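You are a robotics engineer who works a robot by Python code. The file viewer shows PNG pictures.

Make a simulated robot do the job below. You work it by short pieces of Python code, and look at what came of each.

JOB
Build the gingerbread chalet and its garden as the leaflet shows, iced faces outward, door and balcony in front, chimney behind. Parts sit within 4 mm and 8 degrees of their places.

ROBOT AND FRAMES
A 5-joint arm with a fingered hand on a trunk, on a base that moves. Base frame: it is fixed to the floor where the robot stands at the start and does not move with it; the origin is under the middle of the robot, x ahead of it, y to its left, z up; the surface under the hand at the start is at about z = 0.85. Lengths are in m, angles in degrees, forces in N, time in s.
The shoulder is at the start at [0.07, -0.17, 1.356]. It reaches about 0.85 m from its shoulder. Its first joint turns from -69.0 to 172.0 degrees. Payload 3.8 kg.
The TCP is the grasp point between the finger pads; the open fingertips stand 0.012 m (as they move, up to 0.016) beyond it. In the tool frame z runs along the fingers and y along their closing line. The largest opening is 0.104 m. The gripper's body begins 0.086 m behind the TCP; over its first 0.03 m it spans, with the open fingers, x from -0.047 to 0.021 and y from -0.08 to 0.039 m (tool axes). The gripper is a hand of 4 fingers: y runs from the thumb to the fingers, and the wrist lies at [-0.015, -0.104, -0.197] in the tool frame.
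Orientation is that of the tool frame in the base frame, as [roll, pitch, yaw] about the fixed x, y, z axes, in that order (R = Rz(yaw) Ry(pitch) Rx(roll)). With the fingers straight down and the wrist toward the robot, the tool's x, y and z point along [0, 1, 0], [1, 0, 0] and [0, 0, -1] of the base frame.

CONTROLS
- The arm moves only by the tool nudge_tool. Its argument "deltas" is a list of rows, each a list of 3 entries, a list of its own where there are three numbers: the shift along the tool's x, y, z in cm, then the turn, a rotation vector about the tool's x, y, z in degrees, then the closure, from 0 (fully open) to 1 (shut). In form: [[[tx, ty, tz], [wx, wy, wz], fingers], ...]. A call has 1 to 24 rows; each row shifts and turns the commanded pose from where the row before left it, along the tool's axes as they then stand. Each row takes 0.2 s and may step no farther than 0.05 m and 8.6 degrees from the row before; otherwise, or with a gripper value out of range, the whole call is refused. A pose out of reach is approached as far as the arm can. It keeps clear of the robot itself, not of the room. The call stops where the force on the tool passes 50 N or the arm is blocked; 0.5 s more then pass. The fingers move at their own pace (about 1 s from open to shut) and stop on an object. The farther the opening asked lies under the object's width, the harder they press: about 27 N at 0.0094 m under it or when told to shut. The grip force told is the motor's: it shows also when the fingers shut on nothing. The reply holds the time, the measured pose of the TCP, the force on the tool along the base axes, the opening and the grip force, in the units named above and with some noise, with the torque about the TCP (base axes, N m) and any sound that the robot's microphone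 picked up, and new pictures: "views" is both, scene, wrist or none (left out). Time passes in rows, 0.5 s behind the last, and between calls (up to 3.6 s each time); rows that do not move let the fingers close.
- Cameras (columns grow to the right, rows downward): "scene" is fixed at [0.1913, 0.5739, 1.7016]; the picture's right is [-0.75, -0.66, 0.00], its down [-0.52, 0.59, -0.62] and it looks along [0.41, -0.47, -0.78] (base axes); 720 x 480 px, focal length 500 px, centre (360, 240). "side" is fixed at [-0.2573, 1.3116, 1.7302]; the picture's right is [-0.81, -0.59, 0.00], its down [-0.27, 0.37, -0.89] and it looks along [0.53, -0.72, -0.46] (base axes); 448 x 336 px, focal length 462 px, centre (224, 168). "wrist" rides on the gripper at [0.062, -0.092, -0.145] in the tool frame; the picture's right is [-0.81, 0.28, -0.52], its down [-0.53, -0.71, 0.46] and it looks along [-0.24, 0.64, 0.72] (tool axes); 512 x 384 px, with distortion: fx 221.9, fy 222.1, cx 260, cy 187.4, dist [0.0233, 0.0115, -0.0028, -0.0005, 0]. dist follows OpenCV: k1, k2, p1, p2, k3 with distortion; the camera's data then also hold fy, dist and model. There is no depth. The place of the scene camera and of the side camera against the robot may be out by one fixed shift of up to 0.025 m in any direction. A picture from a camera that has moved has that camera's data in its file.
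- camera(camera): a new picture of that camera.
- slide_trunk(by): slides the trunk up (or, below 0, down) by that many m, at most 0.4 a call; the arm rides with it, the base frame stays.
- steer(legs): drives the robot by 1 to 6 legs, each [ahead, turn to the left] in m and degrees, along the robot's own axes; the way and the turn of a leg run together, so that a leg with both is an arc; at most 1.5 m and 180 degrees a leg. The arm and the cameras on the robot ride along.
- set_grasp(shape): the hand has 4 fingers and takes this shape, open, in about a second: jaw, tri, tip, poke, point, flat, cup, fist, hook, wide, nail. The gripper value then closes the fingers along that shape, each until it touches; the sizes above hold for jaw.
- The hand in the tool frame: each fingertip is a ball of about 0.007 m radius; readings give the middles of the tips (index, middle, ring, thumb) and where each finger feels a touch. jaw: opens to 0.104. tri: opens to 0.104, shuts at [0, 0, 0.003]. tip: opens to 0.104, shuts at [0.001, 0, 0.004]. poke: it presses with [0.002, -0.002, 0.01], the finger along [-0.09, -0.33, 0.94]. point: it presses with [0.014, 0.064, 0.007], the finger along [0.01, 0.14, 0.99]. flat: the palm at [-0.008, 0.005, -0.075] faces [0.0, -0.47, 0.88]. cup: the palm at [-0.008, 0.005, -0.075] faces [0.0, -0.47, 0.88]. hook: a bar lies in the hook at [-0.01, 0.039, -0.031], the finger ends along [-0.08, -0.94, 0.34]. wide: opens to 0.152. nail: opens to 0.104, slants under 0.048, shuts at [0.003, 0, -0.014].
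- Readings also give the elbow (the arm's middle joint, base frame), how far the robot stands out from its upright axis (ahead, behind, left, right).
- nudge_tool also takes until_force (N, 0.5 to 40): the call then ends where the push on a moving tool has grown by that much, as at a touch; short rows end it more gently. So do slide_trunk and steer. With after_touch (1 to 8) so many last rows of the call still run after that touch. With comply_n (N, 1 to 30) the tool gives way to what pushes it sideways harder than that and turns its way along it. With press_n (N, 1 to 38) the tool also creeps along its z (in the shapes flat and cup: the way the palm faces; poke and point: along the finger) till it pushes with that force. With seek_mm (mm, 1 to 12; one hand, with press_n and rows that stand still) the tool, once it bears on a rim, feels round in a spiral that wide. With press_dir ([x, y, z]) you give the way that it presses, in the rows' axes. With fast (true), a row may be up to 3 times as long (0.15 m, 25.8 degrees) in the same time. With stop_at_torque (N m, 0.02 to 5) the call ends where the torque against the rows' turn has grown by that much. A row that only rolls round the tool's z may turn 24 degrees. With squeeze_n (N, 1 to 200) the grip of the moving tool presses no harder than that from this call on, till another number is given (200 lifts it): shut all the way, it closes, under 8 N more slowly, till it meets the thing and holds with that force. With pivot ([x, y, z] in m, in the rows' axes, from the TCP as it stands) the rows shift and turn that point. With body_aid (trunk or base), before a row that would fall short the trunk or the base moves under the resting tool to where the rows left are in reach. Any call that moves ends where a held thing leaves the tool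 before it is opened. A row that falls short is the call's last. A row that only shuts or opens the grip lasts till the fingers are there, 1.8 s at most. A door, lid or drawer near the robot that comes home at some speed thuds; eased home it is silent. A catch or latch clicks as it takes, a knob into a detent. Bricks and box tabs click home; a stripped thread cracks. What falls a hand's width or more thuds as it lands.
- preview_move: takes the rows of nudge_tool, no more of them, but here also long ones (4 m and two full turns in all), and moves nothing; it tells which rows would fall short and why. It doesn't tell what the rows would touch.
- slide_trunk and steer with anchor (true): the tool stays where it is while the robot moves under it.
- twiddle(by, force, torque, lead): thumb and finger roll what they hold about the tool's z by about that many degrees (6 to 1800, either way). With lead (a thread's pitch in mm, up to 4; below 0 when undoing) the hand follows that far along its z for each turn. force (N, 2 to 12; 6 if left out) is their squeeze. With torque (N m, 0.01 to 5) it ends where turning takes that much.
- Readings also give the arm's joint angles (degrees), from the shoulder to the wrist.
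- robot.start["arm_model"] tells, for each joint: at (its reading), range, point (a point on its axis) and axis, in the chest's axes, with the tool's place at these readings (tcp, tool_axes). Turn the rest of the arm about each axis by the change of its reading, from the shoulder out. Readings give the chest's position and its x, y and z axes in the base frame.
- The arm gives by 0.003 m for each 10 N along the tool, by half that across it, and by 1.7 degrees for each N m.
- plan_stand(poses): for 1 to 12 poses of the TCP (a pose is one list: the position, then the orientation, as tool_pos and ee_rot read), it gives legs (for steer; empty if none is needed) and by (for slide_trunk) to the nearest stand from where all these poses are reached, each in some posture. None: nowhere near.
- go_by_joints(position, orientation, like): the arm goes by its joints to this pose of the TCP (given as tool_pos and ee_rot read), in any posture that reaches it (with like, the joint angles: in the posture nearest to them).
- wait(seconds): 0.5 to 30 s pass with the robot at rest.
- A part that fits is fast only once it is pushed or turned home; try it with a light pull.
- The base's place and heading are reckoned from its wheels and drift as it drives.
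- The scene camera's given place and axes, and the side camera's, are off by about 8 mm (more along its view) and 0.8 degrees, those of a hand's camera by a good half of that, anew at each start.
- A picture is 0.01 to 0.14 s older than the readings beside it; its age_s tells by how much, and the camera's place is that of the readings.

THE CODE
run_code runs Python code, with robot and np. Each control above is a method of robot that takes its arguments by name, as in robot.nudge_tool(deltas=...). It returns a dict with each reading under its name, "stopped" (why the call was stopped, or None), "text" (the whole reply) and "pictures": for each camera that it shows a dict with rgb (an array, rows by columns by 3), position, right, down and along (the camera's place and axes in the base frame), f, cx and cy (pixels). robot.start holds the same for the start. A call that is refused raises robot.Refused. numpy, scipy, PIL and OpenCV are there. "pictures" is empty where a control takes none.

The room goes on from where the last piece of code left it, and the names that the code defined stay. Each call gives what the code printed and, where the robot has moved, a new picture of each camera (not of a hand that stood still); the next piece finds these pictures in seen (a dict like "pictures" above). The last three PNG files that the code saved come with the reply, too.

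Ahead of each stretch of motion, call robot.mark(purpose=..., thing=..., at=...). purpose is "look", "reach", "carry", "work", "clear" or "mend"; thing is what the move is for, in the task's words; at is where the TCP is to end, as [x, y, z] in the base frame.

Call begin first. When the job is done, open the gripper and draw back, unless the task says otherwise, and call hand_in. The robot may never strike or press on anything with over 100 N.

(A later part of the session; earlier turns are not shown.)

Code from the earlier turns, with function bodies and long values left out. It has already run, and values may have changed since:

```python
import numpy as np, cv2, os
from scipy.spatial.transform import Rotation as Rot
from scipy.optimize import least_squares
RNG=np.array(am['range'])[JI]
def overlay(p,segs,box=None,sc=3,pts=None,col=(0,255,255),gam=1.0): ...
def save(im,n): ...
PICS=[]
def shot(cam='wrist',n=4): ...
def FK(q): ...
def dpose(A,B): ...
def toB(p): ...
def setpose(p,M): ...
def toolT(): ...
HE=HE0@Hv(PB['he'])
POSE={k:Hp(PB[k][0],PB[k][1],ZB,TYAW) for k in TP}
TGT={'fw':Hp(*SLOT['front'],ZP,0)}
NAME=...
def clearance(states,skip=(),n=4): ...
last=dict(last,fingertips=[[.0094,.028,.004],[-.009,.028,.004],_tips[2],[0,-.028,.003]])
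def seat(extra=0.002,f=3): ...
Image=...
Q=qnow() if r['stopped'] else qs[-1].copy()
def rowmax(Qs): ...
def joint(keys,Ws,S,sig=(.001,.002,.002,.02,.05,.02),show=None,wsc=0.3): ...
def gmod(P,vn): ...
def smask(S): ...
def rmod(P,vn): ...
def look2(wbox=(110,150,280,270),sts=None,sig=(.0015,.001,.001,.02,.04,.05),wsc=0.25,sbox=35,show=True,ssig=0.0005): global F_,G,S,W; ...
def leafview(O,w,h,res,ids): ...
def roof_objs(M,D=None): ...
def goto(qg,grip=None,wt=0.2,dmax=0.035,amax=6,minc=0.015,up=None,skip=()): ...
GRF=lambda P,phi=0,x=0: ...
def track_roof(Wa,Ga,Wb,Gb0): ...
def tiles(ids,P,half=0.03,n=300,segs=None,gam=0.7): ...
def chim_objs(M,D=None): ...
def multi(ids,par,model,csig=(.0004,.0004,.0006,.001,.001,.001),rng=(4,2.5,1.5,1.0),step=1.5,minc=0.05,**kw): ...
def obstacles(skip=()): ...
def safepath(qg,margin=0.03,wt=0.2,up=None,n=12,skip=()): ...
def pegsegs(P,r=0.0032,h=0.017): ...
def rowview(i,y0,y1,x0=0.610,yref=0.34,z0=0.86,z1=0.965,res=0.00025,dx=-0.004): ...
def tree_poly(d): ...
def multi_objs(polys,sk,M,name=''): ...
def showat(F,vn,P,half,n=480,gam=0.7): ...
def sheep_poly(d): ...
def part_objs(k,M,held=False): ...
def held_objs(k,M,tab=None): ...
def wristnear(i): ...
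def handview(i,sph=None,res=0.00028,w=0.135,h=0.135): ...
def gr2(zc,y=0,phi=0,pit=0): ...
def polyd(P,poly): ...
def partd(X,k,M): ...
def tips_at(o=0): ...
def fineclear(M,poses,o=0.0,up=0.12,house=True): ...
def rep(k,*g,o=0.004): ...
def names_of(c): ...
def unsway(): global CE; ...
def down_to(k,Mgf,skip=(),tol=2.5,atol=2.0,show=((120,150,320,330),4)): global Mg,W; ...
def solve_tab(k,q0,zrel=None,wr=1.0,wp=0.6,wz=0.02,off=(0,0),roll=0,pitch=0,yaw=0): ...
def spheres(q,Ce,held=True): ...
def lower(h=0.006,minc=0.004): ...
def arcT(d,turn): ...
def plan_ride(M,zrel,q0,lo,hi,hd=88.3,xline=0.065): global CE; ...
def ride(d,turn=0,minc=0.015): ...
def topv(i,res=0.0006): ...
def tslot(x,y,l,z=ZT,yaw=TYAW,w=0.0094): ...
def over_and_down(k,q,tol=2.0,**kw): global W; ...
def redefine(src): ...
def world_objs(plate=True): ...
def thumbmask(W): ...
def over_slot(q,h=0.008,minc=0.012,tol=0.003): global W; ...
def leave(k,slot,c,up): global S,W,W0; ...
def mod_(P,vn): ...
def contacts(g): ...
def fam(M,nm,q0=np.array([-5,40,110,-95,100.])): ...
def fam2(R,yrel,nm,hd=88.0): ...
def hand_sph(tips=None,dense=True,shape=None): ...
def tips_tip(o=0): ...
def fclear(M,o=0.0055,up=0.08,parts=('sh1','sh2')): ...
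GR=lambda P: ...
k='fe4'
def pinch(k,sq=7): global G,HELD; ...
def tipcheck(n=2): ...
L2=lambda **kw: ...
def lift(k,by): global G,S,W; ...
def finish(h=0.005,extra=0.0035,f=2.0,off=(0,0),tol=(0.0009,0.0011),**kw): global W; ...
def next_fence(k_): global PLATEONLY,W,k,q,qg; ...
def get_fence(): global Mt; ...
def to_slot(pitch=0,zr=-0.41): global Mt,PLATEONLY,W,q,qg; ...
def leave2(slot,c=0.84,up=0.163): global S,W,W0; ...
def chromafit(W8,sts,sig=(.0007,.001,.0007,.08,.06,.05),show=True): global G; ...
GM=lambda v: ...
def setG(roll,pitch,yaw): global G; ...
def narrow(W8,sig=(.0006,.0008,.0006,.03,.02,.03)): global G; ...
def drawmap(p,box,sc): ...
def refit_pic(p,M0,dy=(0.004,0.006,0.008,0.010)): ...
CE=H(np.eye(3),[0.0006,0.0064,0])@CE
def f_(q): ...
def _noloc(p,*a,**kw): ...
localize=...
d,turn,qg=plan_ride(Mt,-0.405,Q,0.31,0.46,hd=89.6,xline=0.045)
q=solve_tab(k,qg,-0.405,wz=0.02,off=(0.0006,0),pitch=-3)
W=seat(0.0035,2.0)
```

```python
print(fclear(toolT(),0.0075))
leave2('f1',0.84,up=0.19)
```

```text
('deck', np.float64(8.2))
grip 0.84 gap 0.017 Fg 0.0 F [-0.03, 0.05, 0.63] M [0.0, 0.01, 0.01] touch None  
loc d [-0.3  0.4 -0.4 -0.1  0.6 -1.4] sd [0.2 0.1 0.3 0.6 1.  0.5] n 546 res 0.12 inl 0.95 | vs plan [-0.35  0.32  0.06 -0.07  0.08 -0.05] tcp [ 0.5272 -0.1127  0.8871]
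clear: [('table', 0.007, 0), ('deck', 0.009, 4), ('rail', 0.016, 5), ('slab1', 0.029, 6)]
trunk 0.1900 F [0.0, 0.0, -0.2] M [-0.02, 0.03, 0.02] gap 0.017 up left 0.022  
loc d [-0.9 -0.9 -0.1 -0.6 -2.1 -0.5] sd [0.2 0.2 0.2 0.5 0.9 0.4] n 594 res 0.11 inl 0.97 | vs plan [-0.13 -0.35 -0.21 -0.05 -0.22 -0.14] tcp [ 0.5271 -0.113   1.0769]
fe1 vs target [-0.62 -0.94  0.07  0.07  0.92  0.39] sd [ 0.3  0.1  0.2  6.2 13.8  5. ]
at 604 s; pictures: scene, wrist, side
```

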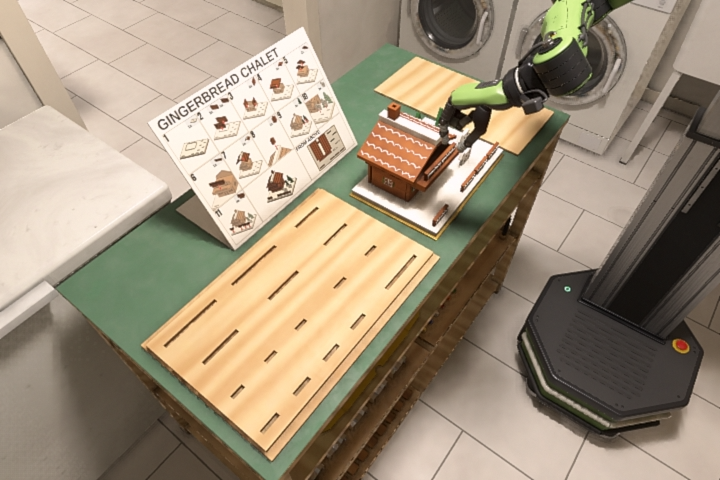

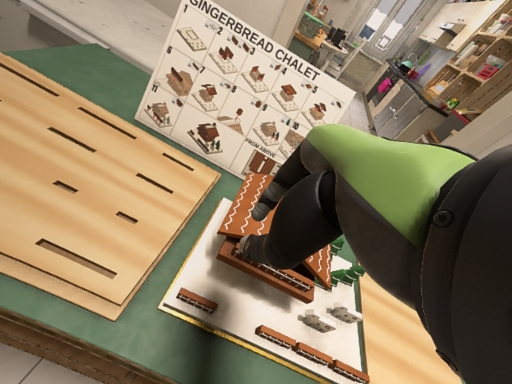

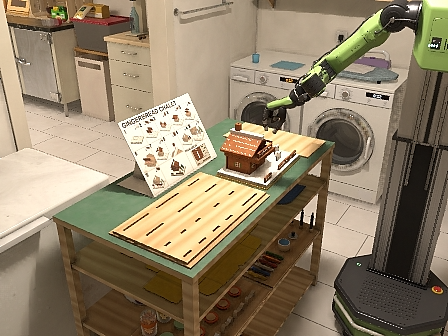

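```python
print(list(POSE.keys()))
for kk in POSE:
    if kk in TGT: print(kk,NAME.get(kk),TGT[kk][:3,3].round(4),dpose(TGT[kk],POSE[kk]))
idx=[i for i,p in enumerate(PICS) if p['cam']=='wrist' and 'stand' in p and 'MT' in p][-22:]
for i in idx: print(i,PICS[i]['MT'][:3,3].round(3))
```

```text
['fw', 'bw', 'sw1', 'sw2', 'g1', 'g2', 'fe1', 'fe2', 'fe3', 'fe4', 'rail', 'roof', 'deck', 'chim', 'tr1', 'tr2', 'tr3', 'sh1', 'sh2']
fw front wall [ 0.6116 -0.1803  0.8696] [0. 0. 0. 0. 0. 0.]
bw back wall [ 0.7136 -0.1803  0.8696] [0. 0. 0. 0. 0. 0.]
sw1 right side wall [ 0.6626 -0.2463  0.8696] [0. 0. 0. 0. 0. 0.]
sw2 left side wall [ 0.6626 -0.1143  0.8696] [0. 0. 0. 0. 0. 0.]
g1 front gable [ 0.6148 -0.1792  0.9444] [ 0.22 -0.28  0.74  0.    0.   -0.17]
g2 back gable [ 0.7085 -0.1805  0.9444] [ 0.21 -0.56  0.74  0.    0.   -0.17]
fe1 fence [ 0.5276 -0.1083  0.8696] [-0.62 -0.94  0.07  0.07  0.92  0.39]
fe2 fence [ 0.5276 -0.2323  0.8696] [-0.89 -1.14 -0.54  0.22  2.3   0.67]
fe3 fence [ 0.5276 -0.2943  0.8696] [ 0.13 -0.18 -0.52  0.43  1.87  0.34]
fe4 fence [ 0.5276 -0.3563  0.8696] [-0.12  0.48 -0.32  0.29  2.23  0.34]
rail balcony rail [ 0.578  -0.1787  0.9444] [-0.76 -0.6   1.55 -0.32  0.95 -0.24]
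roof roof [ 0.6622 -0.1799  0.9595] [-2.14 -0.75  1.24 -0.02  0.14 -0.2 ]
deck upper floor [ 0.6626 -0.1803  0.9294] [-1.16  0.18  0.33 -0.49  0.42 -0.98]
chim chimney [ 0.7014 -0.1805  1.0144] [-0.26 -0.55  1.04  0.08 -0.18  0.29]
tr1 tree [ 0.6776 -0.3603  0.8696] [ 0.58 -1.27 -0.83 -0.13 -0.23  0.46]
tr2 tree [ 0.6446 -0.3123  0.8696] [ 0.17 -0.25 -2.03  0.16 -0.06  1.81]
tr3 tree [ 0.7136 -0.3153  0.8696] [-0.25  1.   -0.4   0.24 -0.16  0.39]
sh1 sheep [ 0.6046 -0.3553  0.8696] [-0.07 -0.04  0.57  0.06 -0.47  0.84]
sh2 sheep [ 0.5706 -0.3023  0.8696] [ 0.03 -0.08  1.16 -0.14 -0.62 -0.45]
317 [0.53  0.349 1.049]
319 [ 0.534 -0.244  1.05 ]
320 [ 0.534 -0.244  1.05 ]
322 [ 0.53  -0.236  1.05 ]
323 [ 0.53  -0.236  0.906]
325 [ 0.53  -0.235  0.901]
326 [ 0.53  -0.235  0.901]
331 [ 0.529 -0.236  0.905]
333 [ 0.529 -0.236  0.888]
334 [ 0.529 -0.236  0.888]
335 [ 0.53  -0.237  1.05 ]
337 [0.516 0.428 1.05 ]
338 [0.532 0.427 1.042]
346 [ 0.544 -0.154  1.052]
347 [ 0.544 -0.154  1.051]
349 [ 0.527 -0.112  1.066]
350 [ 0.527 -0.113  0.907]
352 [ 0.527 -0.113  0.907]
354 [ 0.527 -0.113  0.907]
356 [ 0.528 -0.113  0.887]
357 [ 0.527 -0.113  0.887]
358 [ 0.527 -0.113  1.077]
at 604 s; pictures: none, as the robot has not moved
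```

```python
S=shot('scene',8)
Ws=[PICS[i] for i in (335,349,358)]
import time; t0=time.time()
out=joint(['roof','deck','chim','rail'],Ws,S,sig=(.002,.002,.001,.01,.01,.02),show=((340,90,520,250),6)); print(time.time()-t0)
```

```text
roof vs target [-2.11 -0.22  1.05  0.03  0.09 -0.11] sd [0.2 0.1 0.2 1.2 1.3 0.9]
deck vs target [-1.18  0.38  0.12 -0.28  0.36 -1.  ] sd [0.1 0.1 0.3 2.8 3.9 1.9]
chim vs target [-0.16 -0.42  1.53 -0.16 -0.64  0.5 ] sd [ 0.3  0.2  0.2  7.7  6.9 12.6]
rail vs target [-1.13 -0.43  1.35 -0.04  1.6  -0.  ] sd [0.2 0.1 0.2 3.6 8.  2.6]
7.443268060684204
at 604 s; pictures: a.png
```

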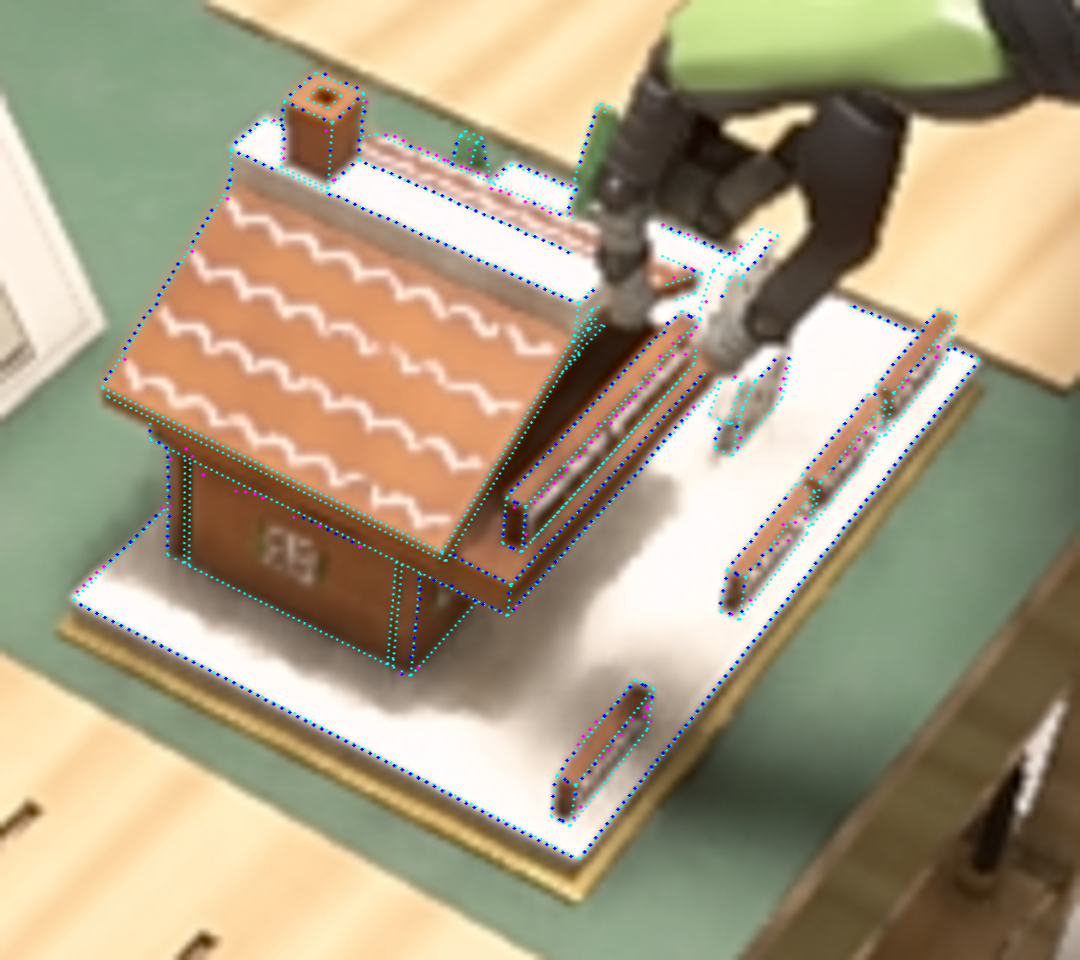

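```python
out2=joint(['fe1','fe2','fe3','fe4','sh1','sh2','tr1','tr2','tr3'],Ws,S,sig=(.001,.0015,.001,.02,.05,.03))
import os; print(os.getcwd(), [f for f in os.listdir('.')][:50])
im=Image.fromarray(S['rgb']).crop((140,20,370,260)).resize((1610,1680),Image.LANCZOS); im.save('a.png')
im=Image.fromarray(PICS[335]['rgb']).crop((60,0,320,160)).resize((1560,960),Image.LANCZOS); im.save('b.png')
```

```text
fe1 vs target [-0.98 -1.62 -0.76  0.53  3.27  0.55] sd [ 0.5  0.3  0.5 12.  20.1  5.7]
fe2 vs target [-0.51 -1.52 -1.12  0.85  1.98  0.81] sd [0.3 0.3 0.5 5.7 9.2 2.9]
fe3 vs target [ 0.01 -0.32 -0.73  1.08  2.58  0.77] sd [0.3 0.3 0.5 5.  9.1 2.9]
fe4 vs target [-0.67  0.11 -0.27  0.68  3.96  0.55] sd [ 0.3  0.3  0.4  4.3 10.2  3. ]
sh1 vs target [ 0.53  0.47  0.27  0.18 -0.86  1.41] sd [0.3 0.4 0.6 5.2 6.7 2.9]
sh2 vs target [ 0.92 -0.15  0.8  -0.3  -1.57 -0.34] sd [0.2 0.2 0.4 5.1 6.5 2.5]
tr1 vs target [ 1.29 -1.79  0.51 -1.38 -1.33  1.56] sd [ 0.6  0.6  0.5 11.5 10.1 13.7]
tr2 vs target [ 0.35 -1.62 -1.57 -0.25  0.21  1.06] sd [0.5 0.6 0.7 6.1 6.4 9.8]
tr3 vs target [-0.31  0.44 -0.85  0.16  0.56  0.01] sd [ 0.7  0.6  0.6 10.4 12.9 23.8]
/workdir/runs/start0 ['now.json', '.link', '.new', 'a.png', '.mark', 'c.png', '.shown', 'd.png', 'printed.txt', 'pics', 'b.png']
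at 604 s; pictures: a.png, b.png
```

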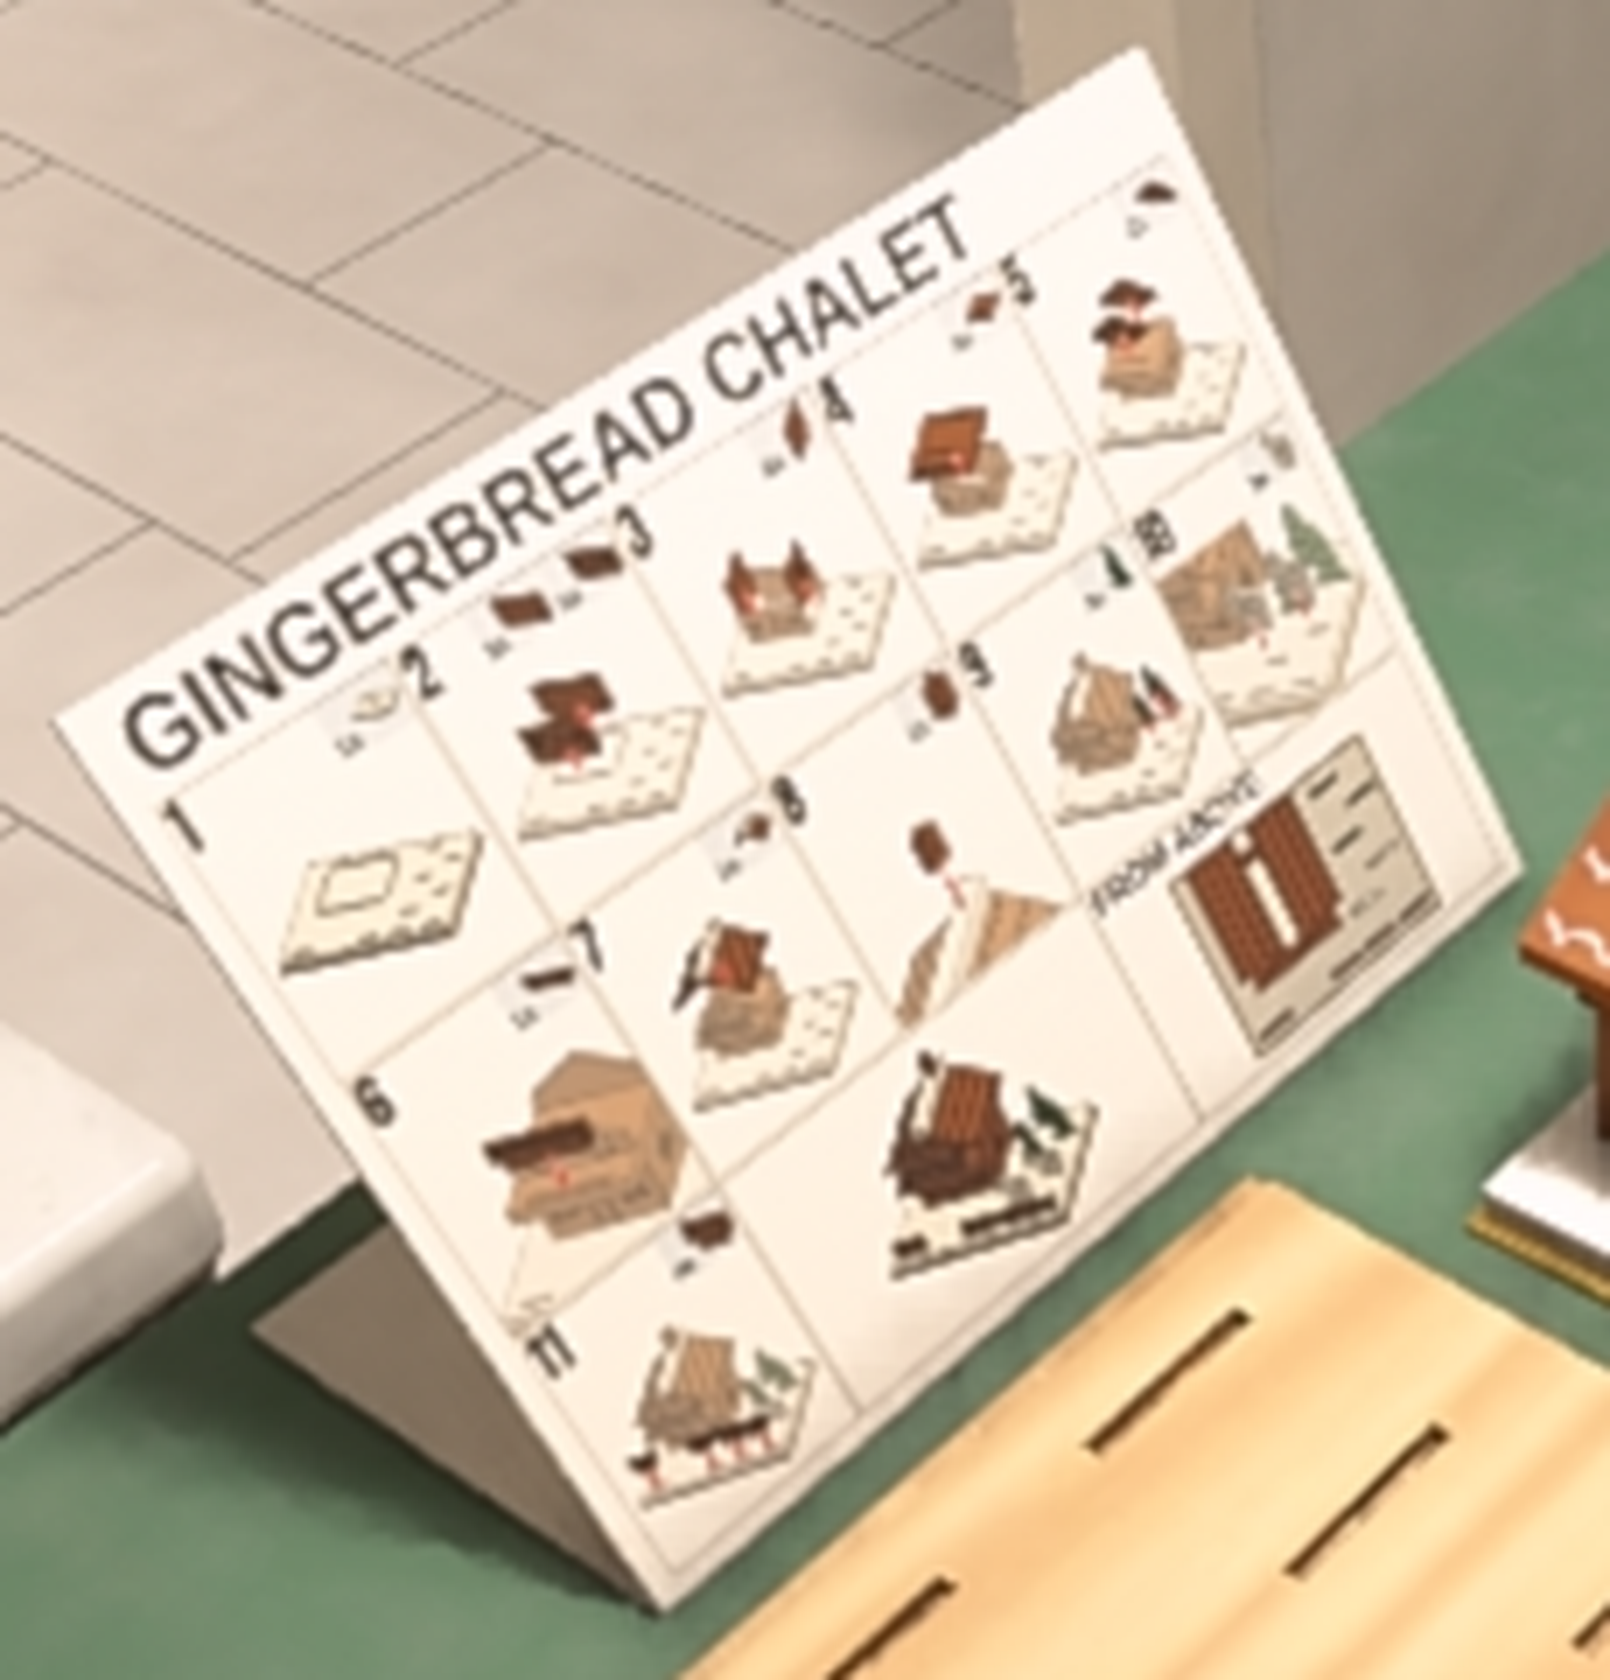

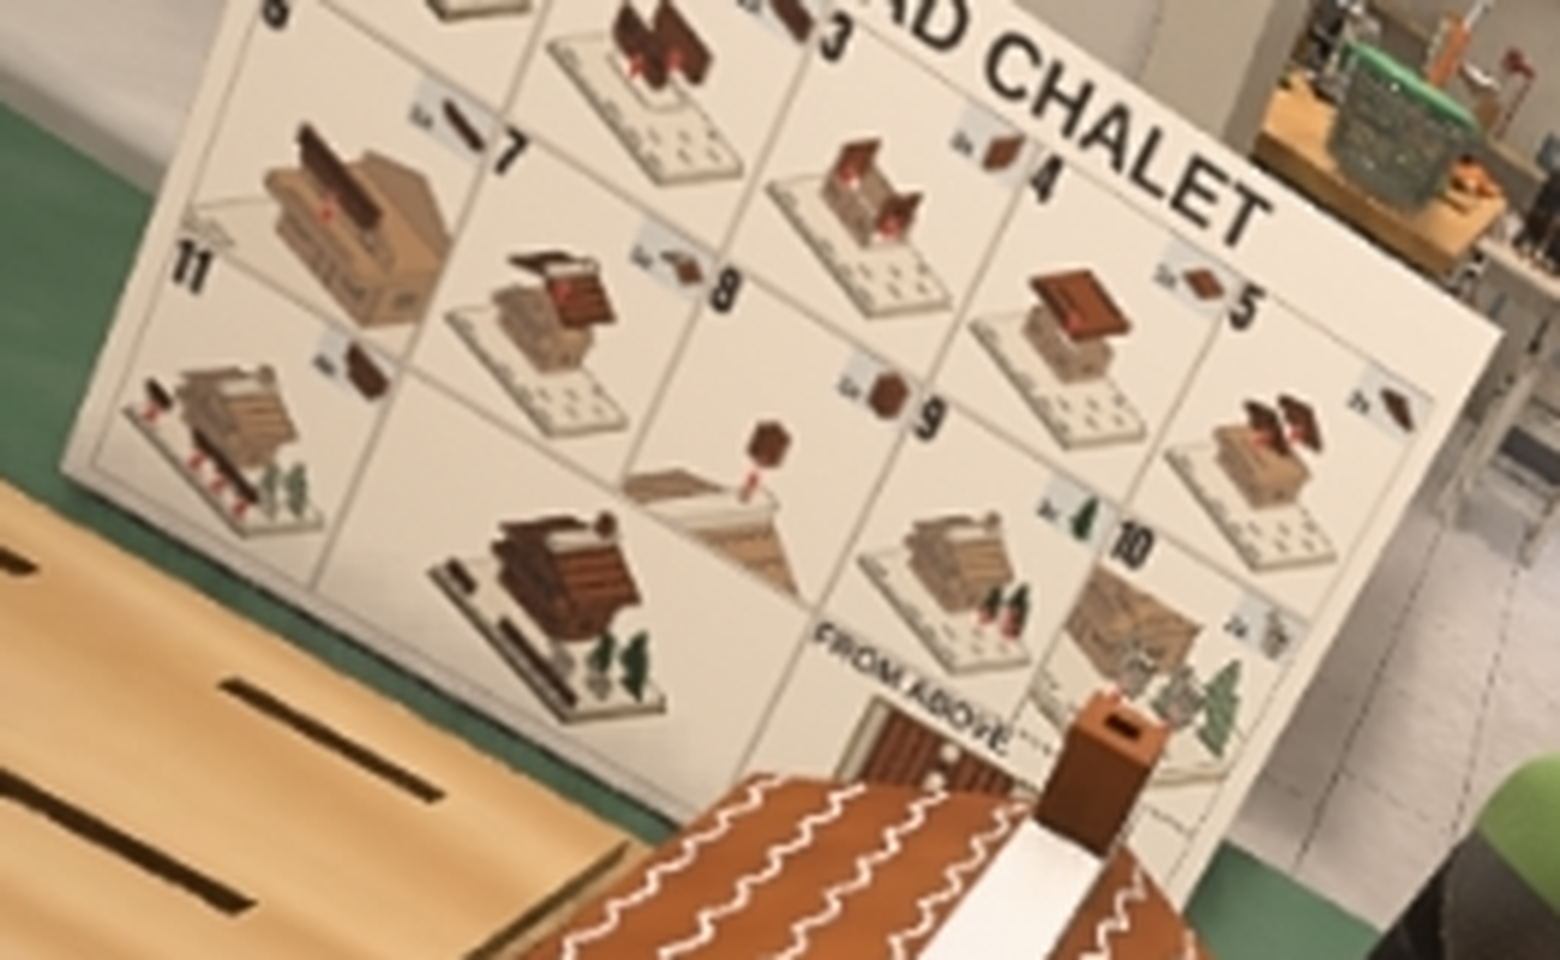

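```python
M0=toolT(); tgt=M0[:3,3]+[-0.10,0.0,0.04]
def f_(q):
    M=CE@FK(q); e=dpose(M,M0); return np.r_[(M[:3,3]-tgt)*1000,np.degrees(Rot.from_matrix(M[:3,:3]@M0[:3,:3].T).as_rotvec())*0.5,(q-Q)*0.05]
qr=least_squares(f_,Q,bounds=(RNG[:,0]+3,RNG[:,1]-3)).x; print(Q,qr.round(1),dpose(M0,CE@FK(qr)))
print(clearance([(x,CE) for x in np.linspace(Q,qr,8)]))
```

```text
[ -6.6  46.4 112.8 -99.4 100. ] [  -3.2   38.4  128.9 -112.    95.8] [-99.66  -0.1   39.96   3.2    7.34   4.74]
clear: [('bar', 0.087, 0), ('slab1', 0.096, 0), ('slab-1', 0.101, 0), ('rail', 0.106, 0)]
0.08744895553831787
at 604 s; pictures: none, as the robot has not moved
```

```python
robot.mark(purpose='clear',thing='gingerbread chalet',at=toB(tgt))
goto(qr,grip=0.0,dmax=0.025,amax=4)
print(last['finger_gap'],last.get('touch'))
W=shot(); localize(W); S=shot('scene',8)
out=joint(['roof','deck','chim','rail'],[W,PICS[335]],S,sig=(.002,.002,.001,.01,.01,.02))
Image.fromarray(S['rgb']).crop((340,85,520,250)).resize((1260,1155),Image.LANCZOS).save('a.png')
```

```text
clear: [('bar', 0.087, 0), ('slab1', 0.096, 0), ('slab-1', 0.101, 0), ('rail', 0.106, 0)]
arm 8 rows; joints-cmd [-0.1  0.1  0.  -0.2  0.1] F [0.8, 0.2, -0.4] gap 0.0962 
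0.0962 None
loc d [ 0.3  0.9 -1.9 -1.  -2.   0.5] sd [0.2 0.3 0.3 0.5 0.9 0.4] n 461 res 0.10 inl 0.95 | vs plan [-0.13 -1.41 -0.47 -0.2  -0.04 -0.16] tcp [ 0.4273 -0.1145  1.1164]
roof vs target [-1.56 -0.3   0.9   0.08 -0.07 -0.11] sd [0.2 0.1 0.2 1.4 1.5 1.1]
deck vs target [-0.95  0.68 -0.17 -0.07  0.3  -0.82] sd [0.2 0.2 0.4 3.3 4.7 2.4]
chim vs target [-0.08 -0.55  1.61 -0.16 -0.57  0.46] sd [ 0.3  0.3  0.2  7.7  7.  12.4]
rail vs target [-1.19 -0.54  1.65 -0.33  1.33 -0.29] sd [0.3 0.1 0.3 5.4 8.5 4.3]
at 610 s; pictures: scene, wrist, side, a.png
```

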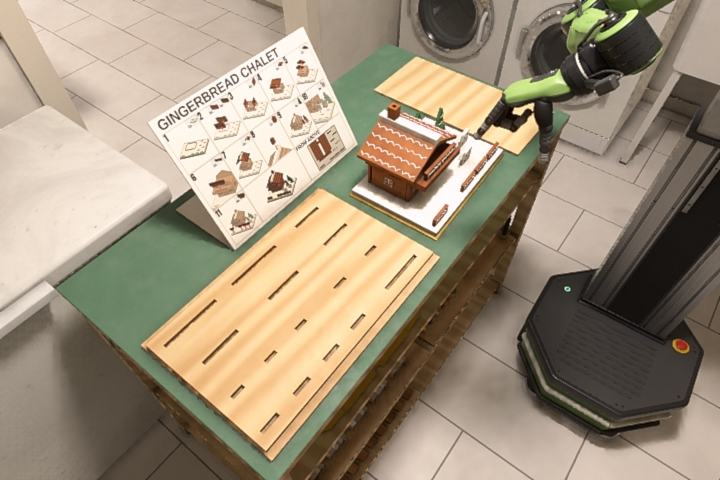

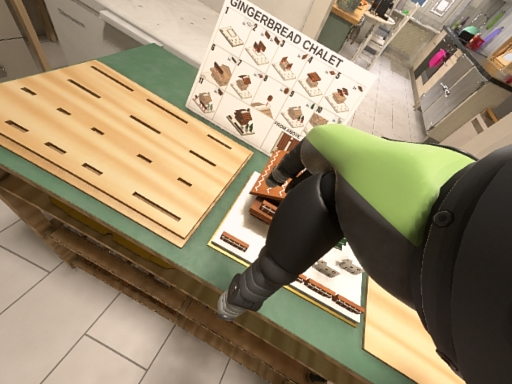

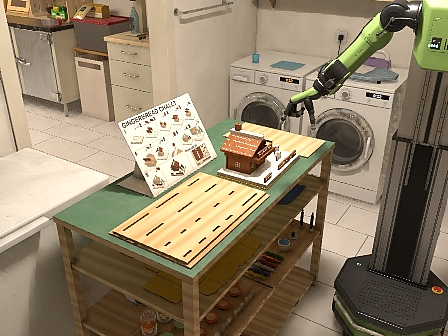

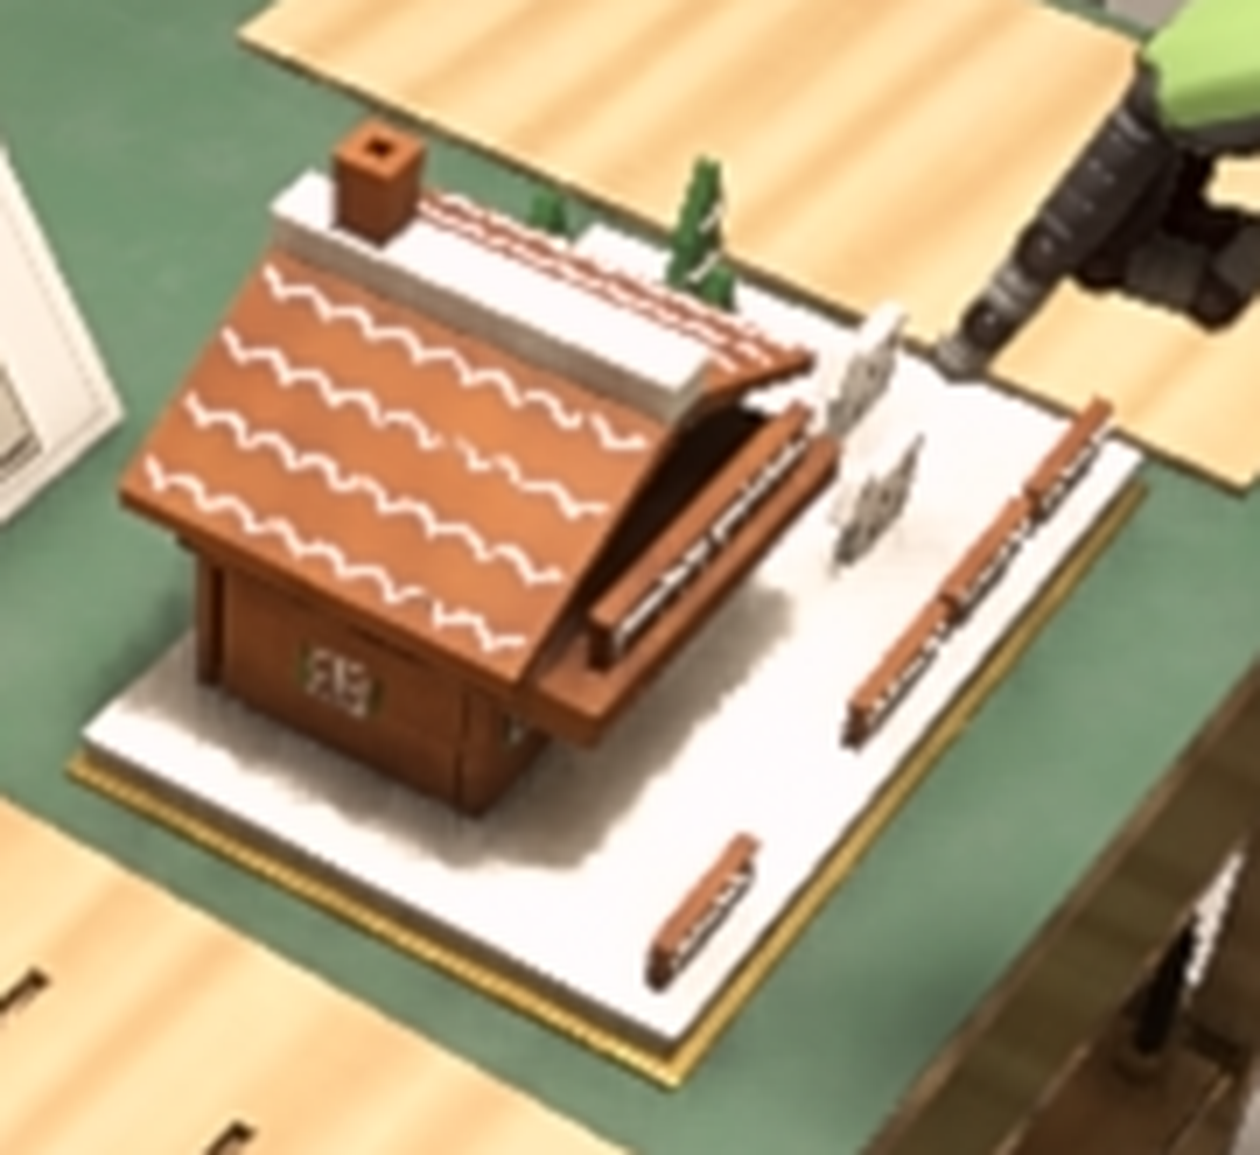

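Request:
hand_in()

```text
Handed in.
```

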